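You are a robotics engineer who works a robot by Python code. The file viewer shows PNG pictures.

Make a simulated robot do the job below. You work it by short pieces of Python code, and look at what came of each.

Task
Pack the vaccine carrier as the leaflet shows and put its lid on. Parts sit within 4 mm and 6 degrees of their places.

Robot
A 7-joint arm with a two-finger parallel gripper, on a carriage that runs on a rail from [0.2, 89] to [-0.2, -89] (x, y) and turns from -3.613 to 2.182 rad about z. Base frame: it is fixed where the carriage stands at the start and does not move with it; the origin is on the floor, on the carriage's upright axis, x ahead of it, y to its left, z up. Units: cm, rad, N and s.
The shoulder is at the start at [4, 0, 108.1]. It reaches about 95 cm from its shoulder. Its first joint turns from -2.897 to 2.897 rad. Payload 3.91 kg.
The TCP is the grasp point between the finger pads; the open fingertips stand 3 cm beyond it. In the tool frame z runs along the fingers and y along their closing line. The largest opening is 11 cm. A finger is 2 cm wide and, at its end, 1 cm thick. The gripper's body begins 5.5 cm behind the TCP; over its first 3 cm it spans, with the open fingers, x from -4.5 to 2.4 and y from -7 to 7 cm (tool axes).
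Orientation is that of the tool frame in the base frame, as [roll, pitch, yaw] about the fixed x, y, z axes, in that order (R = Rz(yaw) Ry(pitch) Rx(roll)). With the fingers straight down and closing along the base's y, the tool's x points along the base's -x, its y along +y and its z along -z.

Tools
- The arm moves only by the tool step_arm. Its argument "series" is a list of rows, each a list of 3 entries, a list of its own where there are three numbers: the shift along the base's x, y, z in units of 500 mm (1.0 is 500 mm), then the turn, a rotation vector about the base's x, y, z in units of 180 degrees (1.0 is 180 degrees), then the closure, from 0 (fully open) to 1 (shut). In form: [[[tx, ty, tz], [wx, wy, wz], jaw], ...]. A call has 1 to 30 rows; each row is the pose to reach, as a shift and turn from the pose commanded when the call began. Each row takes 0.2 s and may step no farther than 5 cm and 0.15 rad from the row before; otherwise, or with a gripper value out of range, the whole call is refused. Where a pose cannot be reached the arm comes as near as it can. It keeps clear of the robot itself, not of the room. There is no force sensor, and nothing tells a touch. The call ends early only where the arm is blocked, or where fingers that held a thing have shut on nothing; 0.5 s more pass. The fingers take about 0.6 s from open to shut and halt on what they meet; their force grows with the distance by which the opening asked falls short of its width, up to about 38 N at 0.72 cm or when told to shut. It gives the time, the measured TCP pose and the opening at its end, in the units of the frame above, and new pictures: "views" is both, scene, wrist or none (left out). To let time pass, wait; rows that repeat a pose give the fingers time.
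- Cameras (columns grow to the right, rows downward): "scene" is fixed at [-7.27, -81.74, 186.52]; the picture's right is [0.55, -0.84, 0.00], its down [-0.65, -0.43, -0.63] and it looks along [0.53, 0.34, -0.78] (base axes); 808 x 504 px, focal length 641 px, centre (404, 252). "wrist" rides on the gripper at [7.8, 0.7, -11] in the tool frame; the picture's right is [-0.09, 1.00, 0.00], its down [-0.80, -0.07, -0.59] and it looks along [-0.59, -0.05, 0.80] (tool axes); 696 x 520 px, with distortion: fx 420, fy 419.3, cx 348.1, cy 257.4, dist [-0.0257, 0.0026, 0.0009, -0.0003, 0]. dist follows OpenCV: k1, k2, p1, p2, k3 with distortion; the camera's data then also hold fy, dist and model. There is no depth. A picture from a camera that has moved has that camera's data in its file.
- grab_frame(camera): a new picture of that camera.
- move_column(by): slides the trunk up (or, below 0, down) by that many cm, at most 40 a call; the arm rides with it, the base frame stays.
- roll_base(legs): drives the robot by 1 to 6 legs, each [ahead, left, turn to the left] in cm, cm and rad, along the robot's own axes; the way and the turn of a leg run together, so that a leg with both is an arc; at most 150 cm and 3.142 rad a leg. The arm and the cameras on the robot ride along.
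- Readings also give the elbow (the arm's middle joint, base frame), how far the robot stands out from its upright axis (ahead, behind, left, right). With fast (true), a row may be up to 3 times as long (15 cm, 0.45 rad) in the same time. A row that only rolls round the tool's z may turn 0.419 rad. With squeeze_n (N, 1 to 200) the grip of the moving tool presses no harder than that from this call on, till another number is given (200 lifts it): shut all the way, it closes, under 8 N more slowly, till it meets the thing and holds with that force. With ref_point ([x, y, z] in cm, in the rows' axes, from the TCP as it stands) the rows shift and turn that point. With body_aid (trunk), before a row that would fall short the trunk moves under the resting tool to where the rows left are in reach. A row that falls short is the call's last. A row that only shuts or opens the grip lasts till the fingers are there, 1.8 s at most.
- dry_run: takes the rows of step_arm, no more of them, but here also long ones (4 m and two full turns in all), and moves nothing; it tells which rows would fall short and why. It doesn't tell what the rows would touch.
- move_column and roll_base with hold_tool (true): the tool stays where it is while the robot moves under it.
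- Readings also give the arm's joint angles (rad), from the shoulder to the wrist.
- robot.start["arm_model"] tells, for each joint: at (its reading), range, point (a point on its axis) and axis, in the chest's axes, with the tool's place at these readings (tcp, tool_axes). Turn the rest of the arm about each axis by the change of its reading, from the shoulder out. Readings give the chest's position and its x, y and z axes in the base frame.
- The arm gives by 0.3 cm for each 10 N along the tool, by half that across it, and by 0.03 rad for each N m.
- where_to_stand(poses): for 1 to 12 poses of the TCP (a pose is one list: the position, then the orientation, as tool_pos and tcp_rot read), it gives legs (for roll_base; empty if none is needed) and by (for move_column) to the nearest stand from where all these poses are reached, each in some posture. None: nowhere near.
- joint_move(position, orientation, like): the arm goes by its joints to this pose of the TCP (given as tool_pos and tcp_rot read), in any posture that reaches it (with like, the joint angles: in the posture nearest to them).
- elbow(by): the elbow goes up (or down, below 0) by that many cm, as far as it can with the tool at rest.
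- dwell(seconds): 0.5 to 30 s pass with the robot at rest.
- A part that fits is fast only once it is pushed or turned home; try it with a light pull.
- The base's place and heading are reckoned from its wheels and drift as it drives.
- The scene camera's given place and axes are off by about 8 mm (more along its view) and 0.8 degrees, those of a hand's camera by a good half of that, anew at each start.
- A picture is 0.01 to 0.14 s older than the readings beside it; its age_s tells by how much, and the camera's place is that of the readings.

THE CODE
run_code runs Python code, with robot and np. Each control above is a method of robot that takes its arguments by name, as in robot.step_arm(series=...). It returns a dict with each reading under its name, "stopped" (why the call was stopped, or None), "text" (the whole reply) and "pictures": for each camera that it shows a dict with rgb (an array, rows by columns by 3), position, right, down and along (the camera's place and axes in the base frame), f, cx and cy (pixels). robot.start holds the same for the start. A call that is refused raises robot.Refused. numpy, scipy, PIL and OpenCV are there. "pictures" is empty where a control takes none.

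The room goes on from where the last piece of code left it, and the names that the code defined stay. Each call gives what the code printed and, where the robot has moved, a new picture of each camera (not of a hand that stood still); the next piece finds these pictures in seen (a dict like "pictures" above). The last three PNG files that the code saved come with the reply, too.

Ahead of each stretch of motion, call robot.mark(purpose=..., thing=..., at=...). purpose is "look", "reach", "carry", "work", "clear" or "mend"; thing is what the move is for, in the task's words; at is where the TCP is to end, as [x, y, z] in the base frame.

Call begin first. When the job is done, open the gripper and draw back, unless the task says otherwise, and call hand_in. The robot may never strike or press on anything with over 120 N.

Request:
begin()

```text
The code runs in /workdir/runs/start0.
t: 0.0
tool_pos: [6.49, -42.5, 115.43]
tcp_rot: [-3.141, 0.0, -3.14]
opening: 11.02
joint angles: [1.52, 0.103, 0.007, 1.84, -0.002, 1.199, -1.513]
elbow: [4.55, -7.75, 145.65]
trunk travel left (down, up): [-52.6, 6.4]
robot x, y, heading: [0.12, 0.14, -0.001]
stands out: [20.9, 20.9, 110.0, 110.0]
chest position: [-0.09, 0.02, 107.99]
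chest axes: [[1.0, 0.0, 0.0], [0.0, 1.0, 0.0], [0.0, 0.0, 1.0]]
at 0 s; pictures: scene, wrist
```

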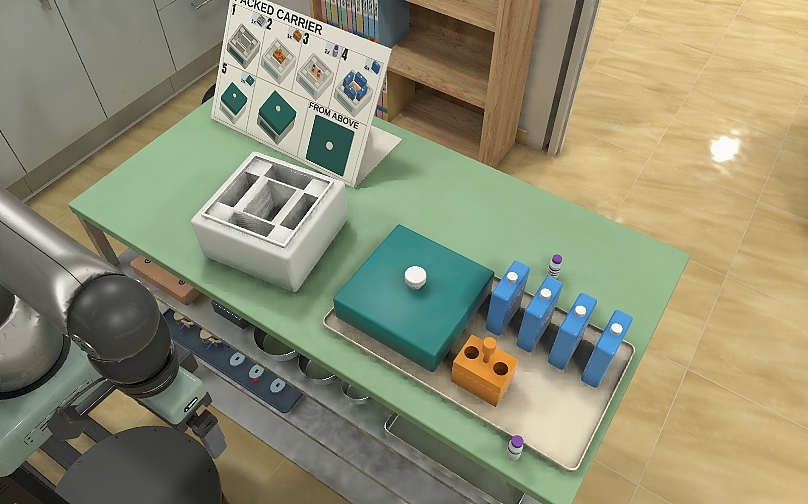

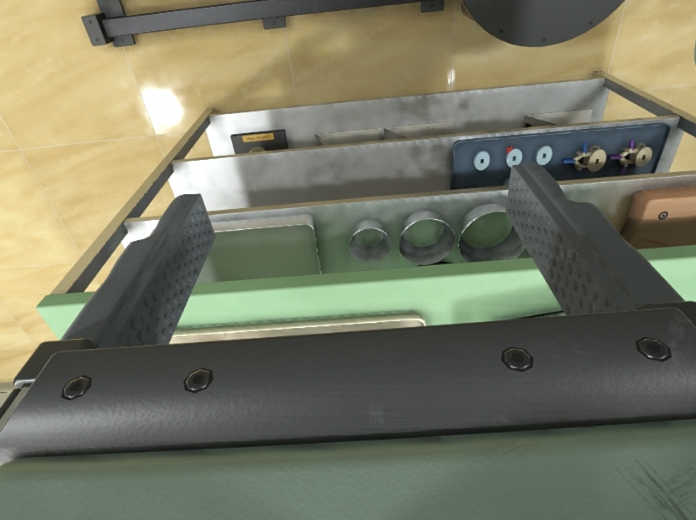

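```python
import cv2, json
from PIL import Image
print({k:(v if k!='pictures' else None) for k,v in robot.start.items()})
p=robot.start['pictures']
for k in p: print(k,{a:b for a,b in p[k].items() if a!='rgb'})
def crop(img,x0,y0,x1,y1,s,name):
    c=img[y0:y1,x0:x1]
    c=cv2.resize(c,None,fx=s,fy=s,interpolation=cv2.INTER_CUBIC)
    Image.fromarray(c).save(name)
S=p['scene']['rgb']
crop(S,200,0,410,190,5,'a.png')
crop(S,310,210,650,480,3.5,'b.png')
crop(S,180,140,360,300,6,'c.png')
```

```text
{'stopped': None, 'text': 't: 0.0\ntool_pos: [6.49, -42.5, 115.43]\ntcp_rot: [-3.141, 0.0, -3.14]\nopening: 11.02\njoint angles: [1.52, 0.103, 0.007, 1.84, -0.002, 1.199, -1.513]\nelbow: [4.55, -7.75, 145.65]\ntrunk travel left (down, up): [-52.6, 6.4]\nrobot x, y, heading: [0.12, 0.14, -0.001]\nstands out: [20.9, 20.9, 110.0, 110.0]\nchest position: [-0.09, 0.02, 107.99]\nchest axes: [[1.0, 0.0, 0.0], [0.0, 1.0, 0.0], [0.0, 0.0, 1.0]]', 't': 0.0, 'tool_pos': [6.49, -42.5, 115.43], 'tcp_rot': [-3.141, 0.0, -3.14], 'opening': 11.02, 'joint angles': [1.52, 0.103, 0.007, 1.84, -0.002, 1.199, -1.513], 'elbow': [4.55, -7.75, 145.65], 'trunk travel left (down, up)': [-52.6, 6.4], 'robot x, y, heading': [0.12, 0.14, -0.001], 'stands out': [20.9, 20.9, 110.0, 110.0], 'chest position': [-0.09, 0.02, 107.99], 'chest axes': [[1.0, 0.0, 0.0], [0.0, 1.0, 0.0], [0.0, 0.0, 1.0]], 'pictures': None, 'arm_model': {'at': [1.52053, 0.10228, 0.00768, 1.83958, -0.00087, 1.19974, -1.5125], 'range': [[-2.86234, 2.86234], [-1.46608, 2.05949], [-2.56563, 2.56563], [0.03491, 2.56563], [-2.86234, 2.86234], [-2.00713, 2.00713], [-3.00197, 3.00197]], 'point': [[4.0, 0.0, -16.0], [4.0, 0.0, 0.0], [4.06, -1.16, 11.34], [4.41, -7.63, 37.42], [5.11, -19.72, 36.76], [6.44, -42.49, 27.88], [6.44, -42.49, 20.88]],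 'axis': [[0.0, 0.0, -1.0], [0.9987, 0.0502, 0.0], [0.0051, -0.102, 0.9948], [0.9983, 0.0579, 0.0008], [0.0542, -0.9303, -0.3627], [0.9983, 0.0582, -0.0001], [-0.0001, 0.0001, -1.0]], 'slides': [False, False, False, False, False, False, False], 'tcp': [6.44, -42.49, 7.38], 'tool_axes': [[-1.0, 0.0, 0.0001], [0.0, 1.0, 0.0001], [-0.0001, 0.0001, -1.0]]}}
scene {'position': array([ -7.27, -81.74, 186.52]), 'right': array([ 0.5463, -0.8376,  0.    ]), 'down': array([-0.6524, -0.4256, -0.6271]), 'along': array([ 0.5252,  0.3426, -0.779 ]), 'f': 640.8, 'cx': 404.0, 'cy': 252.0, 'age_s': 0.05}
wrist {'position': array([ -1.26, -41.8 , 126.47]), 'right': array([ 8.850e-02,  9.961e-01, -5.000e-04]), 'down': array([ 0.8017, -0.0709,  0.5935]), 'along': array([ 0.5911, -0.0529, -0.8049]), 'f': 420.0, 'cx': 348.1, 'cy': 257.4, 'fy': 419.3, 'dist': array([-0.0257,  0.0026,  0.0009, -0.0003,  0.    ]), 'model': 'radial', 'age_s': 0.041}
at 0 s; pictures: a.png, b.png, c.png
```

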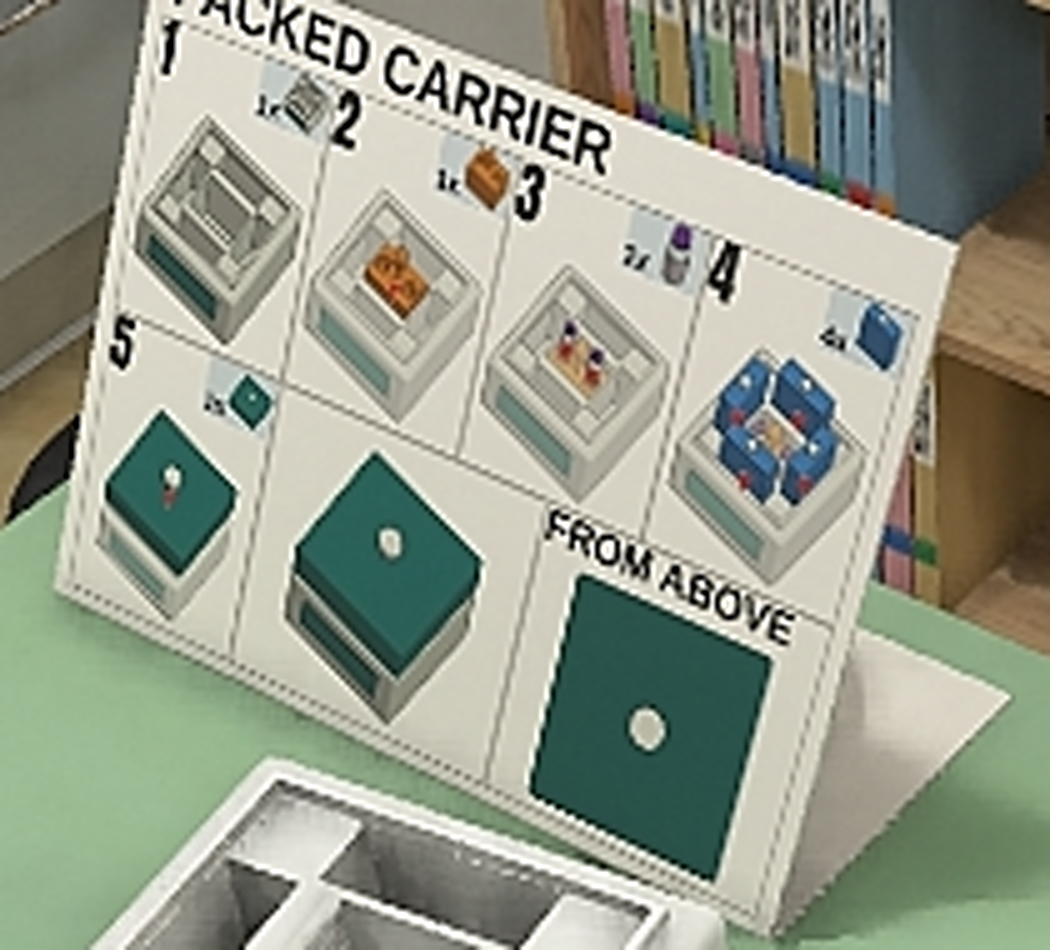

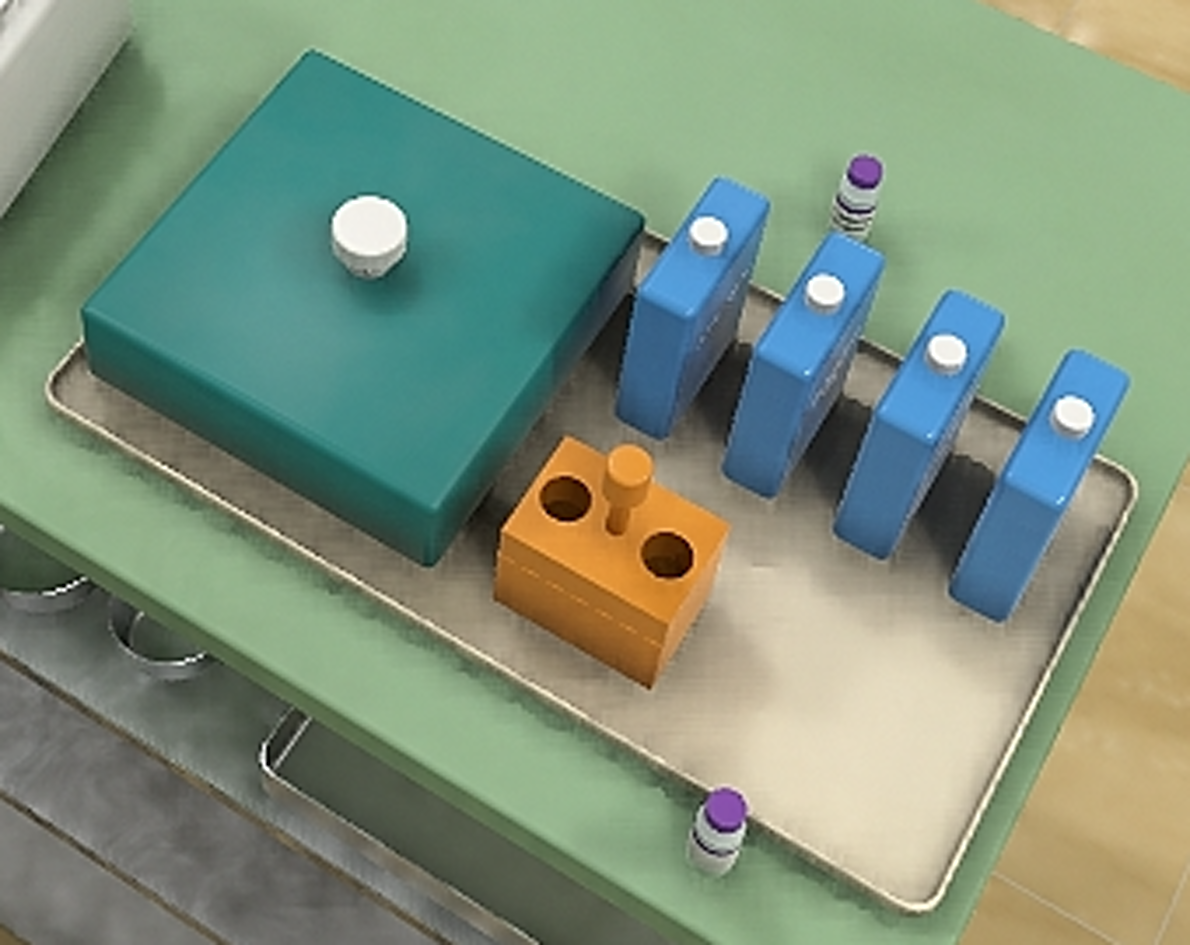

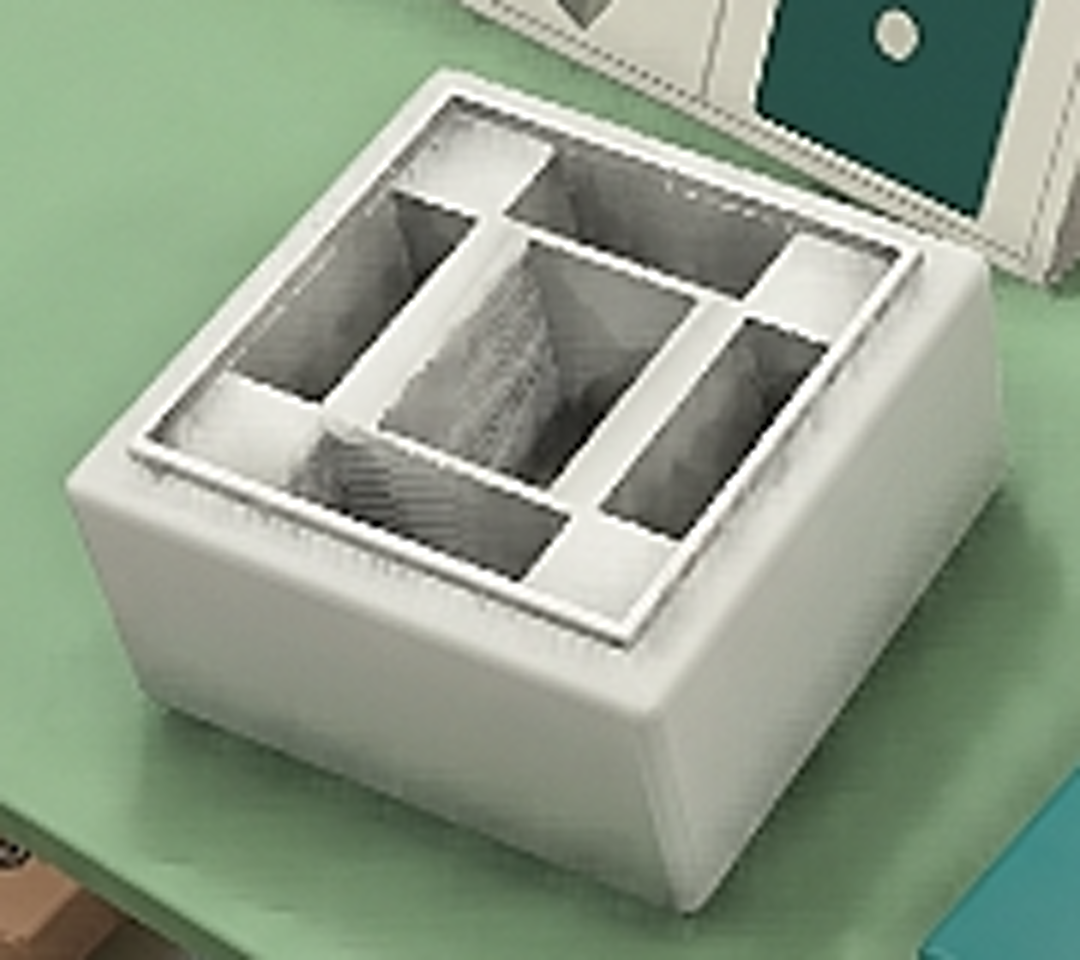

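```python
from scipy.spatial.transform import Rotation as Rot
def ray(c,u,v):
    if 'dist' in c and c['dist'] is not None:
        K=np.array([[c['f'],0,c['cx']],[0,c['fy'],c['cy']],[0,0,1]])
        x,y=cv2.undistortPoints(np.array([[[u,v]]],float),K,np.array(c['dist']))[0,0]
    else:
        x,y=(u-c['cx'])/c['f'],(v-c['cy'])/c['f']
    d=np.array(c['along'])+x*np.array(c['right'])+y*np.array(c['down'])
    return np.array(c['position'],float),d/np.linalg.norm(d)
def onz(c,u,v,z):
    o,d=ray(c,u,v); return o+d*(z-o[2])/d[2]
def proj(c,P):
    P=np.atleast_2d(np.array(P,float))-c['position']
    X=np.stack([P@c['right'],P@c['down'],P@c['along']],1)
    x,y=X[:,0]/X[:,2],X[:,1]/X[:,2]
    if 'dist' in c:
        k1,k2,p1,p2,k3=c['dist']; r2=x*x+y*y; k=1+k1*r2+k2*r2**2+k3*r2**3
        x,y=x*k+2*p1*x*y+p2*(r2+2*x*x),y*k+p1*(r2+2*y*y)+2*p2*x*y
    return np.stack([c['cx']+c['f']*x,c['cy']+c.get('fy',c['f'])*y],1)
def tri(obs):
    A=np.zeros((3,3));b=np.zeros(3)
    R=[ray(*o) for o in obs]
    for o,d in R:
        M=np.eye(3)-np.outer(d,d);A+=M;b+=M@o
    P=np.linalg.solve(A,b)
    return P,[round(float(np.linalg.norm(np.cross(P-o,d))),2) for o,d in R]
np.set_printoptions(precision=2,suppress=True,linewidth=150)
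S0=p['scene'];W0=p['wrist']
def cropg(img,x0,y0,x1,y1,s,name,step=10):
    c=cv2.resize(np.ascontiguousarray(img[y0:y1,x0:x1]),None,fx=s,fy=s,interpolation=cv2.INTER_CUBIC)
    for x in range((x0//step+1)*step,x1,step):
        X=int((x-x0+.5)*s); cv2.line(c,(X,0),(X,8),(255,0,0),1)
        if x%(2*step)==0: cv2.putText(c,str(x),(X-12,20),0,.4,(255,0,0),1)
    for y in range((y0//step+1)*step,y1,step):
        Y=int((y-y0+.5)*s); cv2.line(c,(0,Y),(8,Y),(255,0,0),1)
        if y%(2*step)==0: cv2.putText(c,str(y),(10,Y+4),0,.4,(255,0,0),1)
    Image.fromarray(c).save(name)
cropg(W0['rgb'],340,110,696,340,3.5,'a.png')
cropg(S,120,240,420,430,4,'b.png')
cropg(W0['rgb'],20,200,340,360,3.5,'c.png')
```

```text
at 0 s; pictures: a.png, b.png, c.png
```

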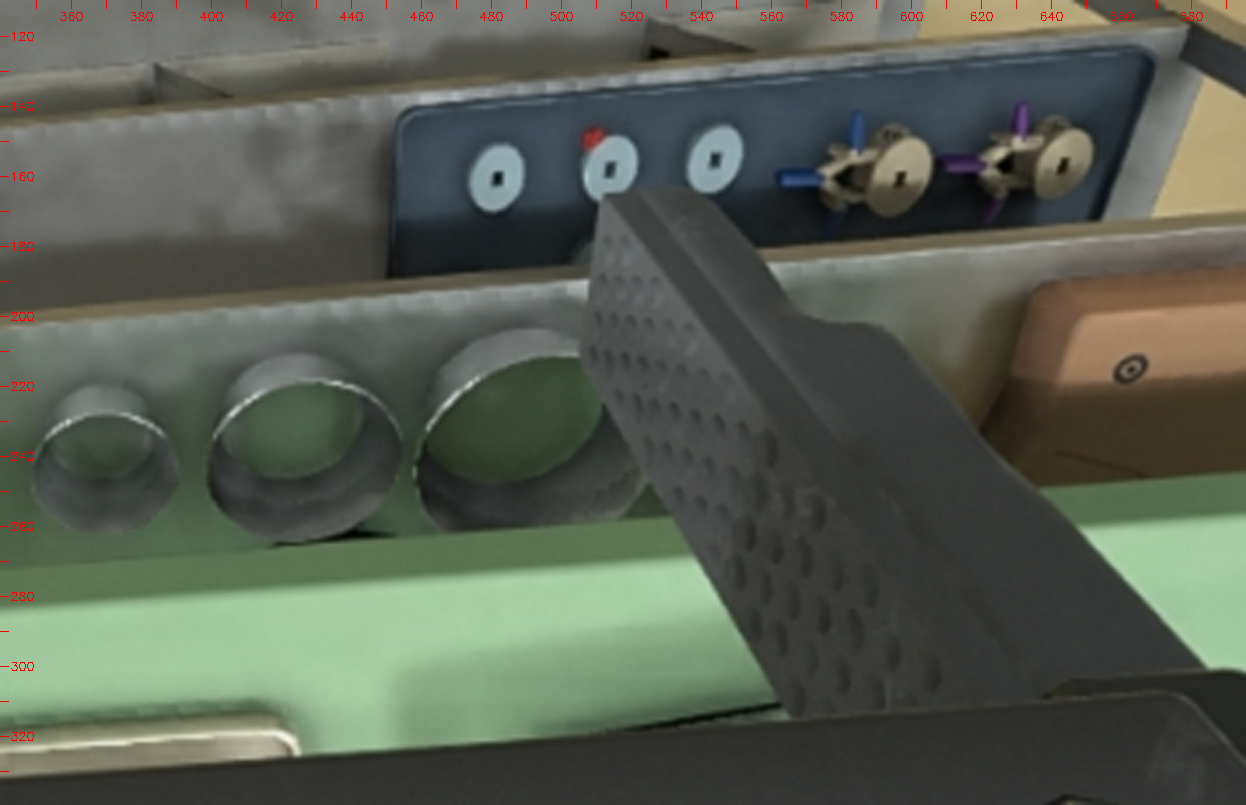

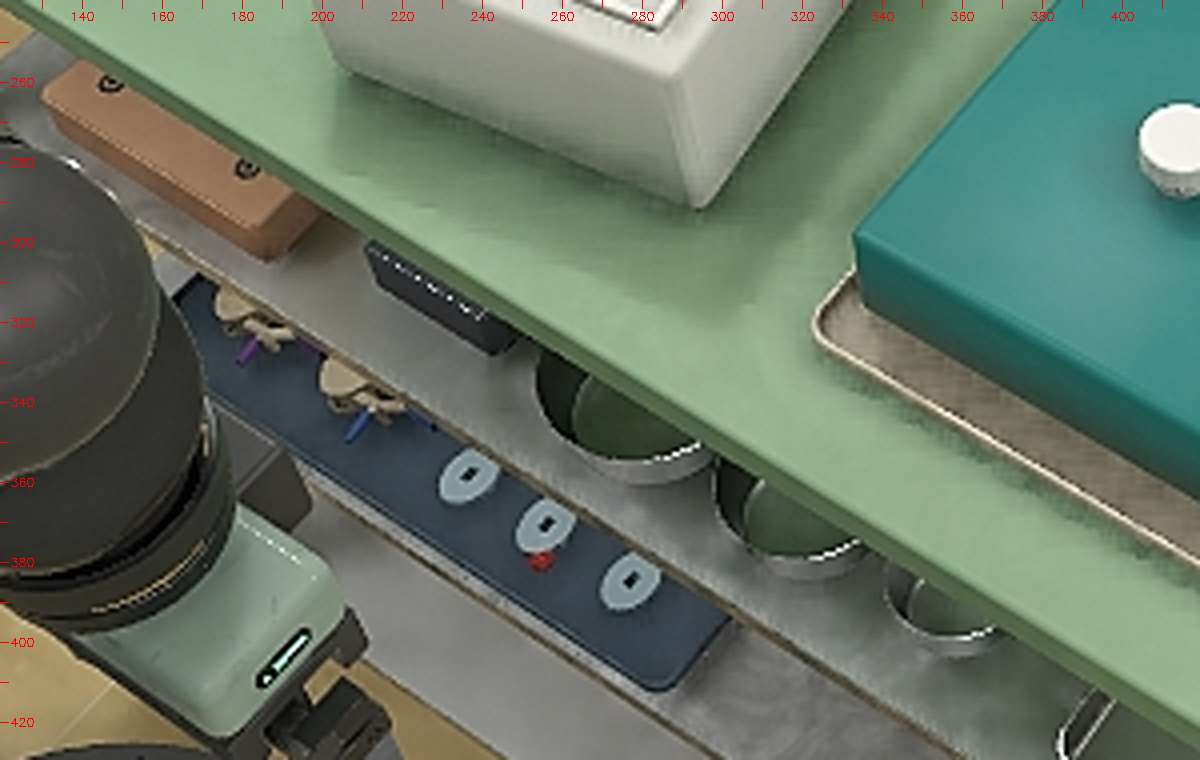

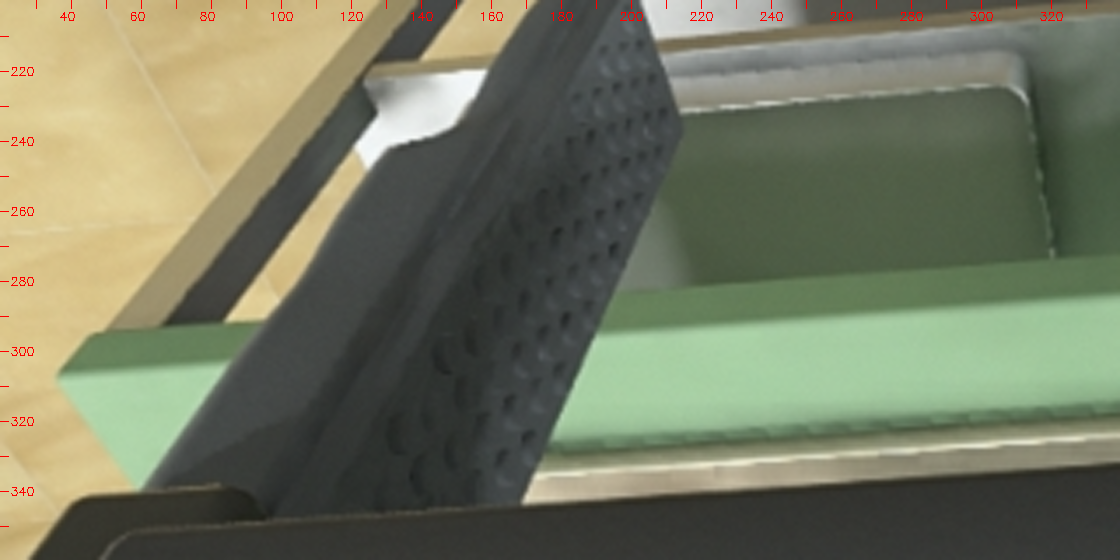

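```python
pairs0=[((277,384.5),(481.7,160.5)),((256.2,370.5),(513.8,158)),((236.6,358),(544,155.3)),((181,281.2),(662.5,215)),((323.7,322.8),(421.5,319.7))]
for a,b in pairs0: print(tri([(S0,*a),(W0,*b)]))
for z in (72,74,76,78,80):
    print(z,onz(W0,36.5,306.5,z),onz(W0,340,282.5,z),onz(S0,68,206,z),onz(S0,300,346.5,z),onz(S0,690,257,z))
```

```text
(array([ 35.47, -17.81,  47.5 ]), [0.52, 0.52])
(array([ 35.58, -11.23,  47.36]), [0.63, 0.63])
(array([35.52, -5.1 , 47.4 ]), [0.75, 0.75])
(array([37.17,  6.64, 68.9 ]), [0.92, 0.92])
(array([ 36.83, -35.87,  89.01]), [0.17, 0.17])
72 [  44.67 -101.89   72.  ] [ 43.87 -47.21  72.  ] [37.29 45.01 72.  ] [ 37.45 -27.1   72.  ] [104.33 -86.79  72.  ]
74 [ 42.99 -99.68  74.  ] [ 42.21 -47.01  74.  ] [36.51 42.79 74.  ] [ 36.67 -28.06  74.  ] [102.38 -86.7   74.  ]
76 [ 41.3  -97.47  76.  ] [ 40.55 -46.81  76.  ] [35.73 40.58 76.  ] [ 35.89 -29.01  76.  ] [100.44 -86.61  76.  ]
78 [ 39.61 -95.27  78.  ] [ 38.89 -46.61  78.  ] [34.95 38.37 78.  ] [ 35.11 -29.97  78.  ] [ 98.49 -86.52  78.  ]
80 [ 37.93 -93.06  80.  ] [ 37.24 -46.41  80.  ] [34.18 36.15 80.  ] [ 34.33 -30.92  80.  ] [ 96.54 -86.44  80.  ]
at 0 s; pictures: none, as the robot has not moved
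```

```python
fr=[robot.grab_frame(camera='scene')['pictures']['scene']['rgb'].astype(float) for i in range(6)]
SA=np.clip(np.mean(fr,0),0,255).astype(np.uint8)
print(np.std(fr,0).mean())
cropg(SA,440,325,540,470,7,'a.png',5)
cropg(SA,480,245,640,395,7,'b.png',5)
cropg(SA,185,145,355,297,7,'c.png',5)
```

```text
0.6614882746511694
at 0 s; pictures: a.png, b.png, c.png
```

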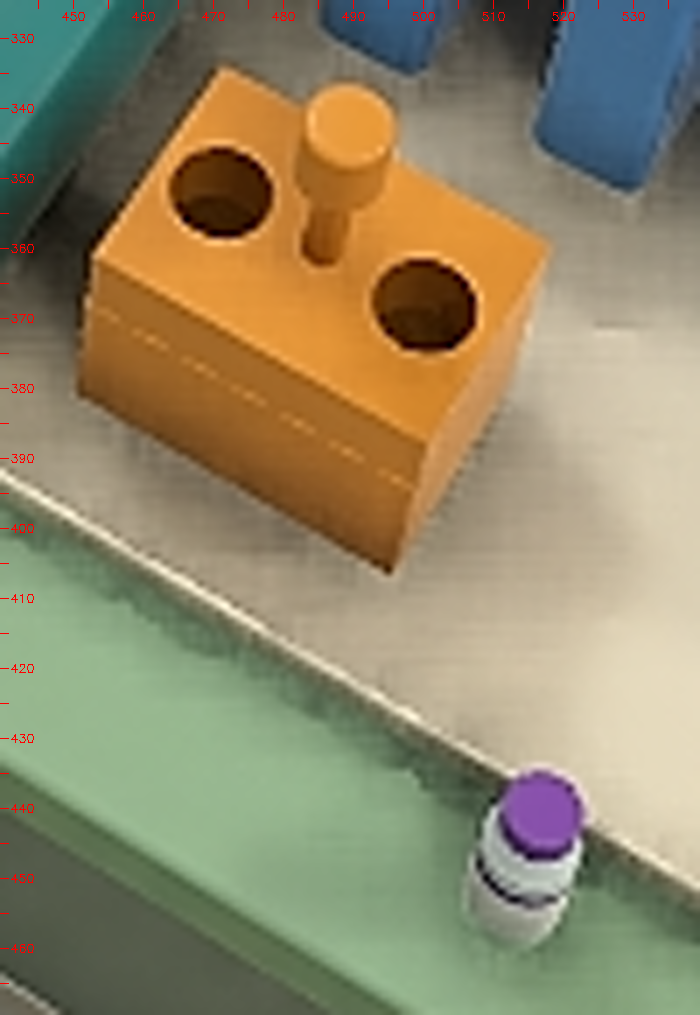

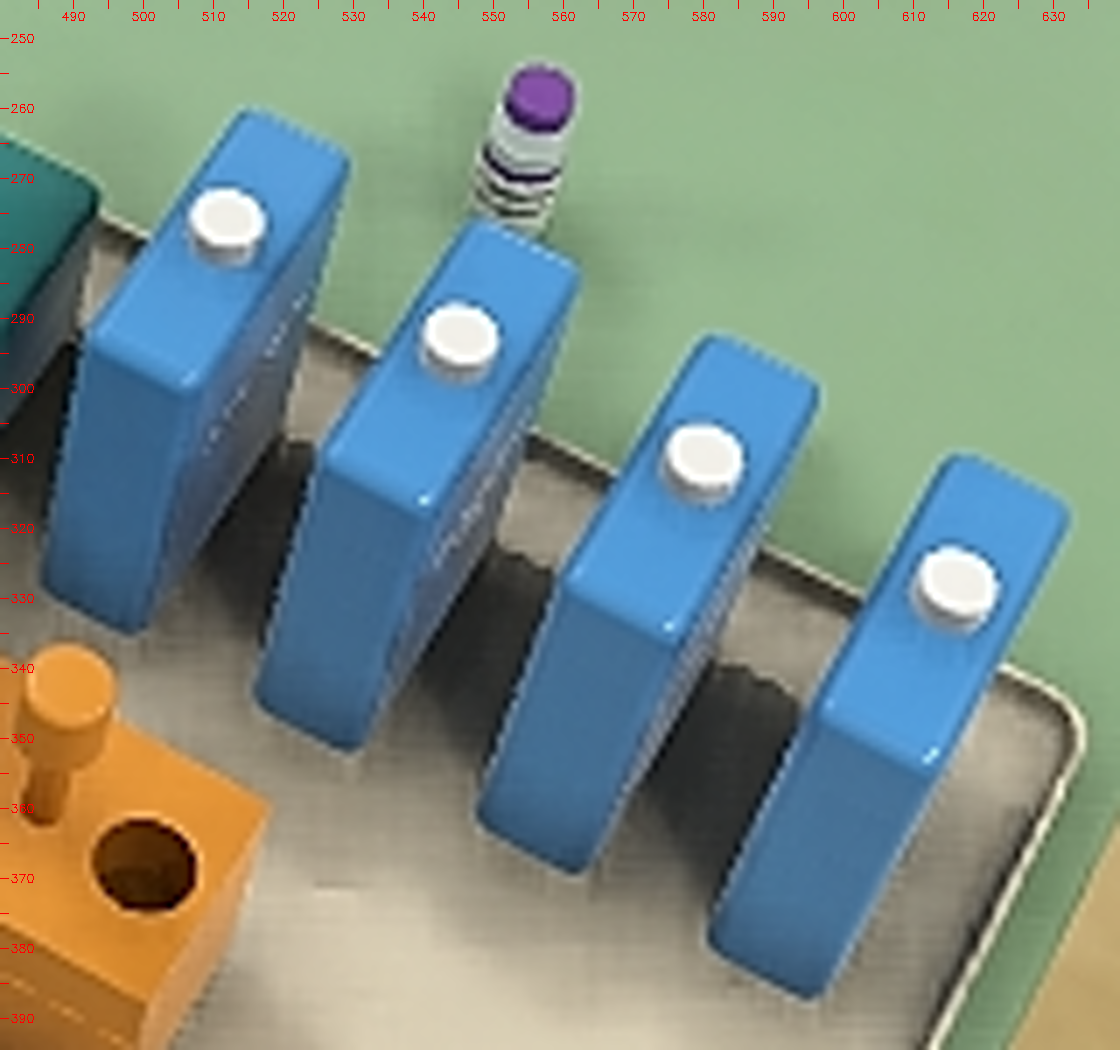

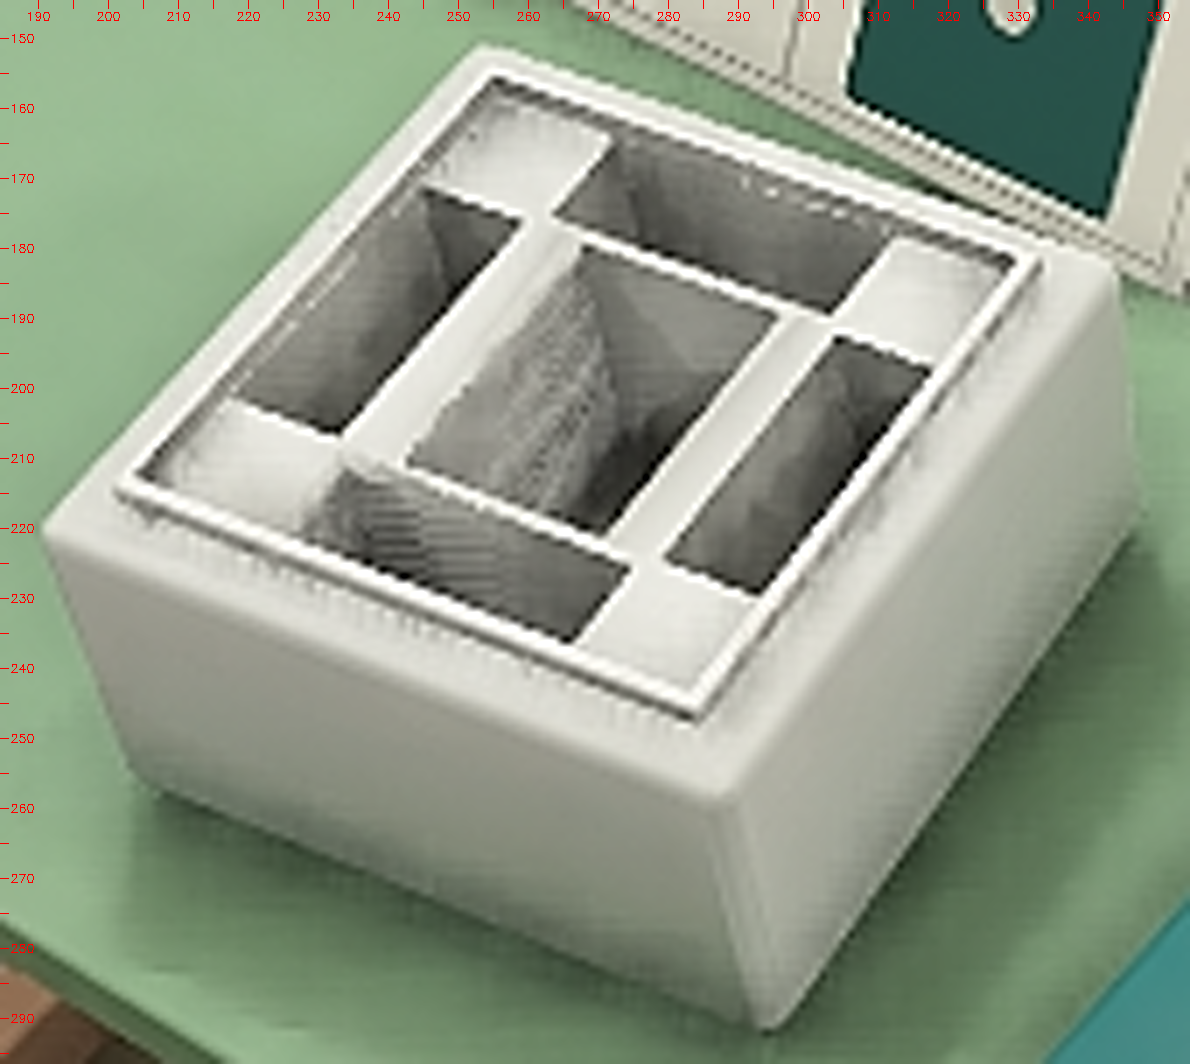

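```python
ZT=87.7
def px(x0,y0,s): return lambda X,Y:(x0+X/s-.5,y0+Y/s-.5)
def height(c,base,top,z0):
    B=onz(c,*base,z0);o,d=ray(c,*top)
    t=((B-o)[:2]@d[:2])/(d[:2]@d[:2]); return B,o+t*d
A=px(440,325,7);B=px(480,245,7);C=px(185,145,7)
print('rack',height(S0,A(390,577),A(427,445),88),height(S0,A(77,392),A(92,257),88))
zr=94.5
for q in [(92,257),(427,445),(553,246),(225,65),(221,192),(425,305)]: print(onz(S0,*A(*q),zr))
print('knob',height(S0,A(322,250),A(350,125),zr))
print('vial1',height(S0,A(514,905),A(543,808),ZT))
print('pack',height(S0,B(135,640),B(188,392),88),height(S0,B(815,1005),B(930,770),88))
for q in [(227,218),(461,337),(703,457),(955,583)]: print(onz(S0,*B(*q),100.5))
for q in [(85,343),(188,395),(355,155),(245,103),(812,712),(930,775),(1075,508),(955,447)]: print(onz(S0,*B(*q),99.5))
print('vial2',onz(S0,*B(541,92),93.5))
print('car',height(S0,C(772,1040),C(722,795),ZT),height(S0,C(135,775),C(40,528),ZT))
for q in [(40,528),(722,800),(1115,262),(480,42)]: print(onz(S0,*C(*q),100))
print('lip')
for q in [(113,488),(697,712),(1042,252),(492,65)]: print(onz(S0,*C(*q),100.8))
print('well')
for q in [(403,462),(603,535),(782,315),(582,243)]: print(onz(S0,*C(*q),100))
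print('slots')
for q in [(338,437),(526,218),(422,187),(548,214),(830,314),(662,560),(835,333),(632,568),(345,462)]: print(onz(S0,*C(*q),100))
L=px(310,210,3.5)
print('lid',height(S0,L(430,568),L(436,510),88))
for q in [(82,308),(436,510),(647,217),(312,47)]: print(onz(S0,*L(*q),93))
```

```text
rack (array([ 39.86, -68.99,  88.  ]), array([ 39.88, -69.06,  94.8 ])) (array([ 39.99, -60.35,  88.  ]), array([ 39.98, -60.32,  94.62]))
[ 40.04 -60.29  94.5 ]
[ 40.04 -69.02  94.5 ]
[ 46.13 -69.1   94.5 ]
[ 46.25 -60.33  94.5 ]
[ 43.17 -61.95  94.5 ]
[ 43.15 -67.33  94.5 ]
knob (array([ 43.11, -64.67,  94.5 ]), array([ 43.13, -64.73, 100.13]))
vial1 (array([ 34.49, -75.04,  87.7 ]), array([ 34.47, -74.95,  93.1 ]))
pack (array([ 52.29, -63.1 ,  88.  ]), array([ 52.28, -63.07,  99.12])) (array([ 52.17, -81.59,  88.  ]), array([ 52.16, -81.52,  99.2 ]))
[ 56.34 -61.81 100.5 ]
[ 56.22 -67.99 100.5 ]
[ 56.18 -74.09 100.5 ]
[ 56.12 -80.2  100.5 ]
[ 51.94 -60.45  99.5 ]
[ 51.94 -63.19  99.5 ]
[ 60.51 -63.32  99.5 ]
[ 60.49 -60.33  99.5 ]
[ 51.92 -78.77  99.5 ]
[ 51.84 -81.57  99.5 ]
[ 60.29 -81.74  99.5 ]
[ 60.38 -78.8   99.5 ]
vial2 [ 69.77 -65.24  93.5 ]
car (array([ 39.81, -26.48,  87.7 ]), array([ 39.93, -26.58,  98.28])) (array([37.11, -5.66, 87.7 ]), array([37.14, -5.68, 98.13]))
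[ 36.2   -7.29 100.  ]
[ 38.88 -27.76 100.  ]
[ 59.13 -24.76 100.  ]
[ 56.36  -4.43 100.  ]
lip
[ 37.82  -8.56 100.8 ]
[ 40.27 -25.96 100.8 ]
[ 57.75 -23.42 100.8 ]
[ 55.24  -6.06 100.8 ]
well
[ 43.04 -13.57 100.  ]
[ 43.95 -19.61 100.  ]
[ 52.63 -18.46 100.  ]
[ 51.78 -12.16 100.  ]
slots
[ 42.78 -11.53 100.  ]
[ 51.68 -10.24 100.  ]
[ 51.04  -7.03 100.  ]
[ 52.13 -10.64 100.  ]
[ 53.36 -19.52 100.  ]
[ 44.12 -21.44 100.  ]
[ 52.88 -20.08 100.  ]
[ 43.49 -20.97 100.  ]
[ 42.22 -12.3  100.  ]
lid (array([ 39.72, -56.9 ,  88.  ]), array([ 39.76, -56.98,  93.68]))
[ 40.23 -35.72  93.  ]
[ 40.1  -56.79  93.  ]
[ 60.97 -56.95  93.  ]
[ 61.29 -35.77  93.  ]
at 0 s; pictures: none, as the robot has not moved
```

```python
F=px(200,0,5)
src=np.float32([F(160,20),F(918,316),F(765,922),F(68,585)])
dst=np.float32([[30,120],[1230,120],[1230,880],[30,880]])
Image.fromarray(cv2.warpPerspective(SA,cv2.getPerspectiveTransform(src,dst),(1260,900),flags=cv2.INTER_LANCZOS4)).save('a.png')
R0=np.diag([-1.,1,-1])
def Rpsi(d): return Rot.from_euler('z',d,degrees=True).as_matrix()@R0
def eul(R): return list(Rot.from_matrix(R).as_euler('xyz'))
P=[[43,-64.7,101]+eul(Rpsi(90)),[34.5,-75,94]+eul(Rpsi(0)),[70.2,-65.2,94]+eul(Rpsi(0)),[70.2,-65.2,112]+eul(Rpsi(0)),[56.5,-80.2,100]+eul(Rpsi(0)),[56.5,-80.2,117]+eul(Rpsi(0)),[55,-14,117]+eul(Rpsi(98)),[47.7,-8,117]+eul(Rpsi(8))]
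print(robot.where_to_stand(poses=P)['text'])
import inspect
print([a for a in dir(robot) if not a.startswith('_')])
```

```text
legs: None
by: None
['Refused', 'start']
at 0 s; pictures: scene, wrist, a.png
```

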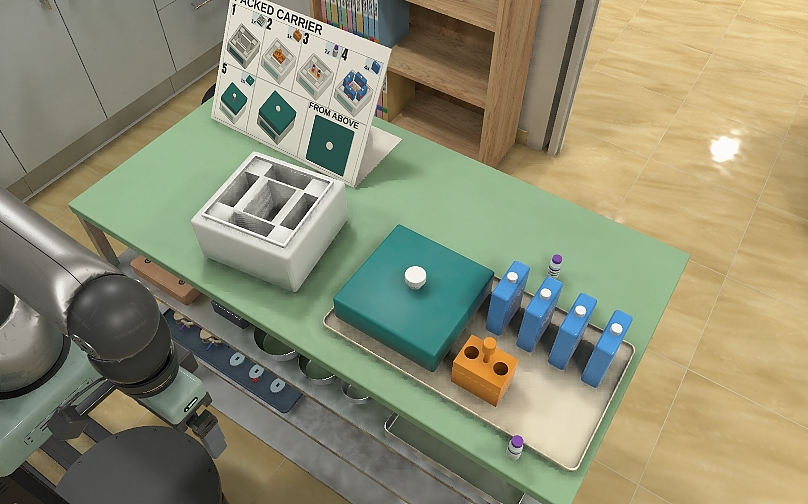

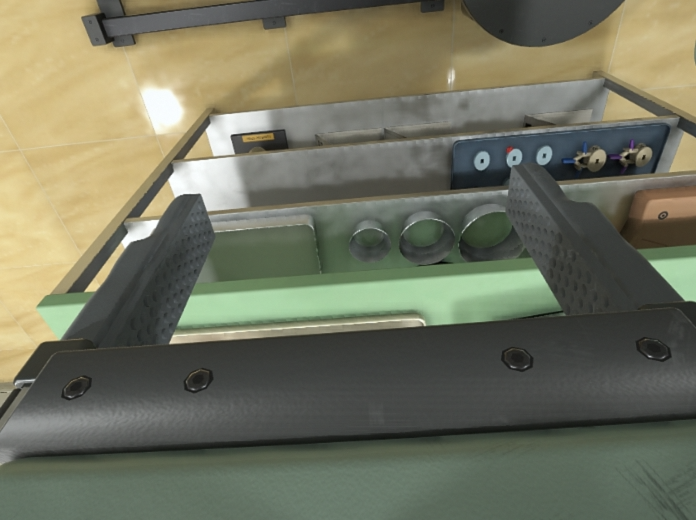

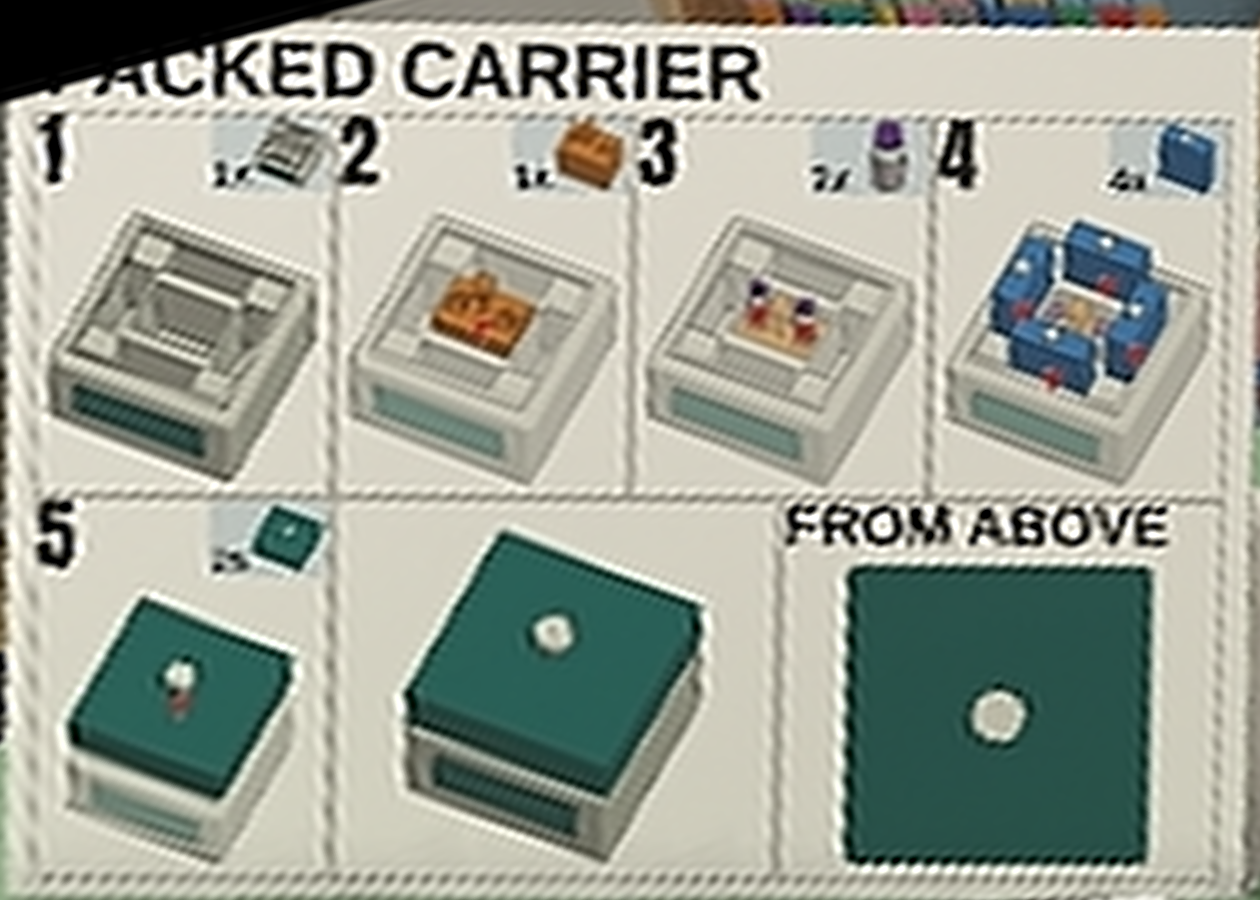

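```python
from scipy.optimize import least_squares
AM=robot.start['arm_model']
def fk(q):
    R=np.eye(3);t=np.zeros(3);pts=[]
    for i in range(7):
        a=np.array(AM['axis'][i]);pt=np.array(AM['point'][i])
        pts.append(R@pt+t)
        Ri=Rot.from_rotvec(a/np.linalg.norm(a)*(q[i]-AM['at'][i])).as_matrix()
        t=t+R@(pt-Ri@pt);R=R@Ri
    return R@np.array(AM['tcp'])+t,R@np.array(AM['tool_axes']).T,np.array(pts)
rg=np.array(AM['range'])
def ik(P,R,chest):
    P=np.array(P)-chest
    az=np.arctan2(P[1],P[0]-4); psi=np.arctan2(-R[1,0],-R[0,0])
    q0=np.array([-az,.6,0,1.3,0,1.2,az-psi])
    def f(q):
        p,r,_=fk(q);return np.r_[p-P,30*Rot.from_matrix(r@R.T).as_rotvec(),.1*q[2]]
    s=least_squares(f,q0,bounds=(rg[:,0],rg[:,1]));return s.x,np.linalg.norm(s.fun)
for yb in(-42,-50):
    print(yb)
    for q in P: print(q[:3],ik(q[:3],Rot.from_euler('xyz',q[3:]).as_matrix(),np.array([0,yb,108])))
for idx in ([0],[1],[2],[3],[4],[5],[6],[7],[0,1,4,5,6,7],[2,3,6,7]):
    print(idx,robot.where_to_stand(poses=[P[i] for i in idx])['text'].replace('\n',' '))
```

```text
-42
[43, -64.7, 101] (array([ 0.53,  0.33,  0.  ,  1.97,  0.  ,  0.84, -2.1 ]), np.float64(2.40034161502116e-14))
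[34.5, -75, 94] (array([ 0.82,  0.45,  0.  ,  2.03,  0.  ,  0.66, -0.82]), np.float64(4.722194131019131e-11))
[70.2, -65.2, 94] (array([ 0.34,  1.06,  0.  ,  0.86,  0.  ,  1.22, -0.34]), np.float64(1.2765168016315513e-14))
[70.2, -65.2, 112] (array([ 0.34,  1.09, -0.  ,  0.3 , -0.  ,  1.75, -0.34]), np.float64(4.852099490573395e-14))
[56.5, -80.2, 100] (array([ 0.63,  0.82,  0.  ,  1.16,  0.  ,  1.17, -0.63]), np.float64(1.7707863546627423e-14))
[56.5, -80.2, 117] (array([ 0.63,  0.76, -0.  ,  0.78,  0.  ,  1.6 , -0.63]), np.float64(4.3875698451900834e-14))
[55, -14, 117] (array([-0.5 ,  0.52, -0.  ,  1.21,  0.  ,  1.42, -1.21]), np.float64(3.598843481671716e-14))
[47.7, -8, 117] (array([-0.66,  0.43, -0.  ,  1.34,  0.  ,  1.37,  0.52]), np.float64(5.825224830458201e-14))
-50
[43, -64.7, 101] (array([ 0.36,  0.25,  0.  ,  2.09,  0.  ,  0.8 , -1.93]), np.float64(2.664242879665535e-14))
[34.5, -75, 94] (array([ 0.69,  0.35,  0.  ,  2.21,  0.  ,  0.58, -0.69]), np.float64(3.831880949060143e-11))
[70.2, -65.2, 94] (array([ 0.23,  0.98,  0.  ,  1.02,  0.  ,  1.14, -0.23]), np.float64(3.2865979172845254e-13))
[70.2, -65.2, 112] (array([ 0.23,  0.89,  0.  ,  0.69,  0.  ,  1.56, -0.23]), np.float64(2.1864187573983906e-12))
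[56.5, -80.2, 100] (array([ 0.52,  0.7 ,  0.  ,  1.38,  0.  ,  1.06, -0.52]), np.float64(1.695388669712173e-14))
[56.5, -80.2, 117] (array([ 0.52,  0.59, -0.  ,  1.08,  0.  ,  1.47, -0.52]), np.float64(2.05942829811475e-14))
[55, -14, 117] (array([-0.61,  0.66, -0.  ,  0.97,  0.  ,  1.52, -1.1 ]), np.float64(2.8115382470845297e-14))
[47.7, -8, 117] (array([-0.77,  0.59, -0.  ,  1.08,  0.  ,  1.47,  0.63]), np.float64(1.4118518039367914e-13))
[0] legs: [[-0.06, -22.76, 0.0]] by: 0.0
[1] legs: [[-0.08, -30.26, 0.0]] by: 0.0
[2] legs: [[-0.16, -60.26, 0.0]] by: 0.0
[3] legs: None by: None
[4] legs: [[-0.16, -60.26, 0.0]] by: 0.0
[5] legs: [[-0.2, -75.0, 0.0]] by: 0.0
[6] legs: [[-0.02, -7.76, 0.0]] by: 0.0
[7] legs: [] by: 0.0
[0, 1, 4, 5, 6, 7] legs: [[-0.12, -45.0, 0.0]] by: 0.0
[2, 3, 6, 7] legs: None by: None
at 0 s; pictures: scene, wrist
```

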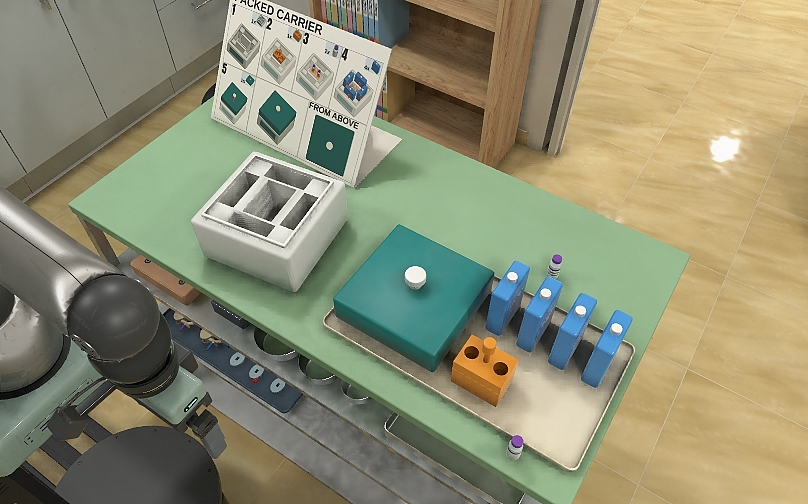

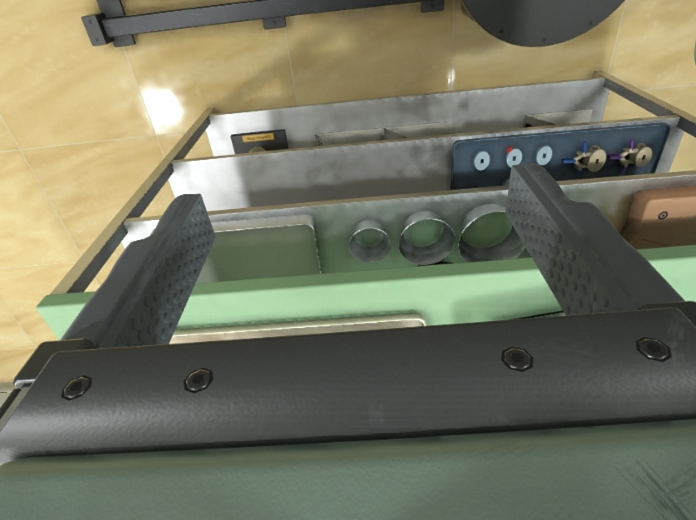

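```python
from scipy.ndimage import gaussian_filter1d
cmd={'p':np.array(robot.start['tool_pos'],float),'R':Rot.from_euler('xyz',robot.start['tcp_rot']).as_matrix(),'jaw':0.0}
V={}   # stored views
def jaw_for(w): return float(np.clip(1-w/11.0,0,1))
def plan(wps,v=4.0,w=0.13,blend=2.0,acc=1.5):
    """wps: list of (pos,R or None,jaw or None). Rounded corners, eased ends. returns absolute rows"""
    Ps=[cmd['p']];Rs=[cmd['R']];Js=[cmd['jaw']]
    for P_,R_,J_ in wps:
        Ps.append(np.array(P_,float));Rs.append(Rs[-1] if R_ is None else R_);Js.append(Js[-1] if J_ is None else J_)
    X=np.array([np.r_[P_,Rot.from_matrix(R_@cmd['R'].T).as_rotvec(),J_] for P_,R_,J_ in zip(Ps,Rs,Js)])
    def seg(X):
        d=np.diff(X,axis=0);return np.maximum(np.maximum(np.linalg.norm(d[:,:3],axis=1),np.linalg.norm(d[:,3:6],axis=1)*v/w),1e-6)
    s=np.r_[0,np.cumsum(seg(X))];N=600
    ss=np.linspace(0,s[-1],N);D=np.stack([np.interp(ss,s,X[:,k]) for k in range(7)],1)
    if len(X)>2 and blend>0:
        E=np.r_[2*D[0]-D[:0:-1],D,2*D[-1]-D[-2::-1]]
        D=gaussian_filter1d(E,min(blend/(ss[1]-ss[0]),N/5),axis=0)[N-1:2*N-1]
    s=np.r_[0,np.cumsum(seg(D))];Ltot=s[-1]
    n=1
    while True:
        k=np.arange(n);sp=np.minimum(np.minimum((k+.6)*acc,(n-k-.4)*acc),v)
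        if sp.sum()>=Ltot:break
        n+=1
    u=np.cumsum(sp)/sp.sum()*Ltot
    out=np.stack([np.interp(u,s,D[:,k]) for k in range(7)],1);out[-1]=X[-1]
    return out
def torows(T): return [[list(map(float,(t[:3]-cmd['p'])/50)),list(map(float,t[3:6]/np.pi)),float(np.clip(t[6],0,1))] for t in T]
def psi_of(R): return np.degrees(np.arctan2(-R[1,0],-R[0,0]))
def keep(r,name):
    global last
    last=r
    R=Rot.from_euler('xyz',r['tcp_rot']).as_matrix()
    if name: V[name]={'p':np.array(r['tool_pos']),'R':R,'open':r['opening'],**r['pictures']}
    print(name,'t',r['t'],'stop',r['stopped'],'pos',r['tool_pos'],'err',np.array(r['tool_pos'])-cmd['p'],'rerr',np.degrees(Rot.from_matrix(R@cmd['R'].T).as_rotvec()),'psi %.2f'%psi_of(R),'open',r['opening'],'q',r['joint angles'],'chest',r['chest position'])
def go(wps,name=None,views='both',extra={},**k):
    T=plan(wps,**k);assert len(T)<=30,len(T)
    kw=dict(series=torows(T),**extra)
    if name: kw['views']=views
    r=robot.step_arm(**kw)
    cmd['R']=Rot.from_rotvec(T[-1,3:6]).as_matrix()@cmd['R'];cmd['p']=T[-1,:3].copy();cmd['jaw']=float(T[-1,6])
    keep(r,name)
    if r['stopped']: print(r['text']); raise RuntimeError('stopped')
    return r
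def dry(wps,**k):
    T=plan(wps,**k);print(len(T),robot.dry_run(series=torows(T))['text']);return T
V['w0']={'p':cmd['p'].copy(),'R':cmd['R'].copy(),'open':11.02,'wrist':W0,'scene':S0}
wp=[([28,-33,115.4],None,None),([43,-15,115.4],Rpsi(0),None)]
T=dry(wp,blend=8);print(T)
```

```text
15 every row is in reach
[[  7.25 -42.16 115.43   0.     0.    -0.     0.  ]
 [  9.27 -41.27 115.43   0.     0.    -0.     0.  ]
 [ 12.55 -39.8  115.42   0.     0.    -0.     0.  ]
 [ 15.91 -38.26 115.42   0.     0.    -0.     0.  ]
 [ 19.22 -36.65 115.41   0.     0.    -0.     0.  ]
 [ 22.47 -34.9  115.41   0.     0.    -0.     0.  ]
 [ 25.59 -32.94 115.41   0.     0.    -0.     0.  ]
 [ 28.54 -30.72 115.4    0.     0.    -0.     0.  ]
 [ 31.29 -28.27 115.4    0.     0.    -0.     0.  ]
 [ 33.87 -25.63 115.4    0.     0.    -0.     0.  ]
 [ 36.33 -22.88 115.4    0.     0.    -0.     0.  ]
 [ 38.73 -20.09 115.4    0.     0.    -0.     0.  ]
 [ 41.05 -17.33 115.4    0.     0.    -0.     0.  ]
 [ 42.47 -15.64 115.4    0.     0.    -0.     0.  ]
 [ 43.   -15.   115.4    0.     0.    -0.     0.  ]]
at 0 s; pictures: scene, wrist
```

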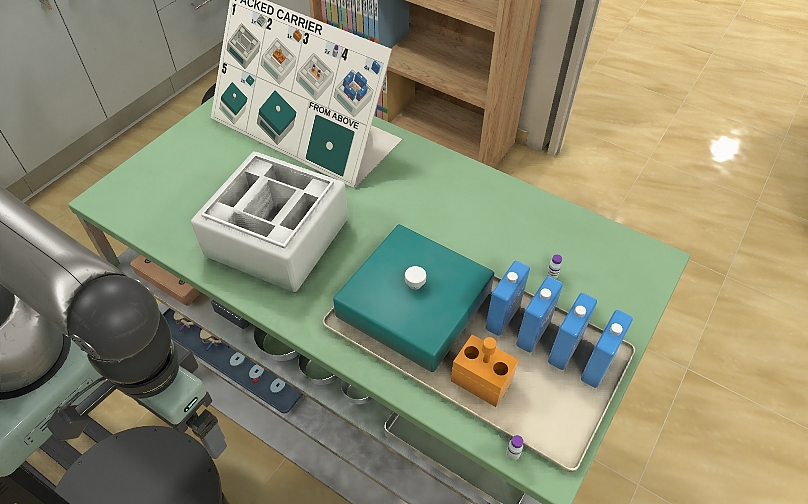

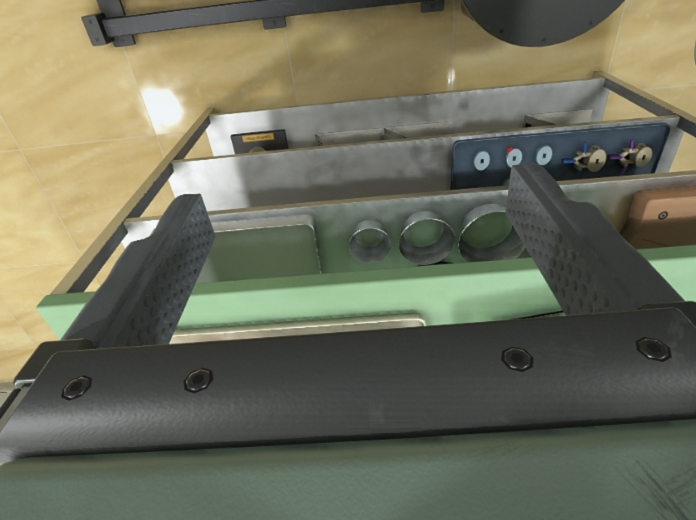

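```python
cmd['R']=R0.copy();cmd['p']=np.array([6.45,-42.5,115.4])
robot.mark(purpose='reach',thing='vial rack',at=[43,-65,115.4])
r=go(wp,'c0',blend=8)
cropg(V['c0']['wrist']['rgb'],140,0,560,330,3,'a.png')
```

```text
c0 t 3.4 stop None pos [43.04, -14.94, 115.48] err [0.04 0.06 0.08] rerr [-0.03  0.11  0.09] psi 0.09 open 11.02 q [0.817, 0.091, 0.48, 1.864, -0.045, 1.199, -0.321] chest [-0.08, 0.02, 107.99]
at 3 s; pictures: scene, wrist, a.png
```

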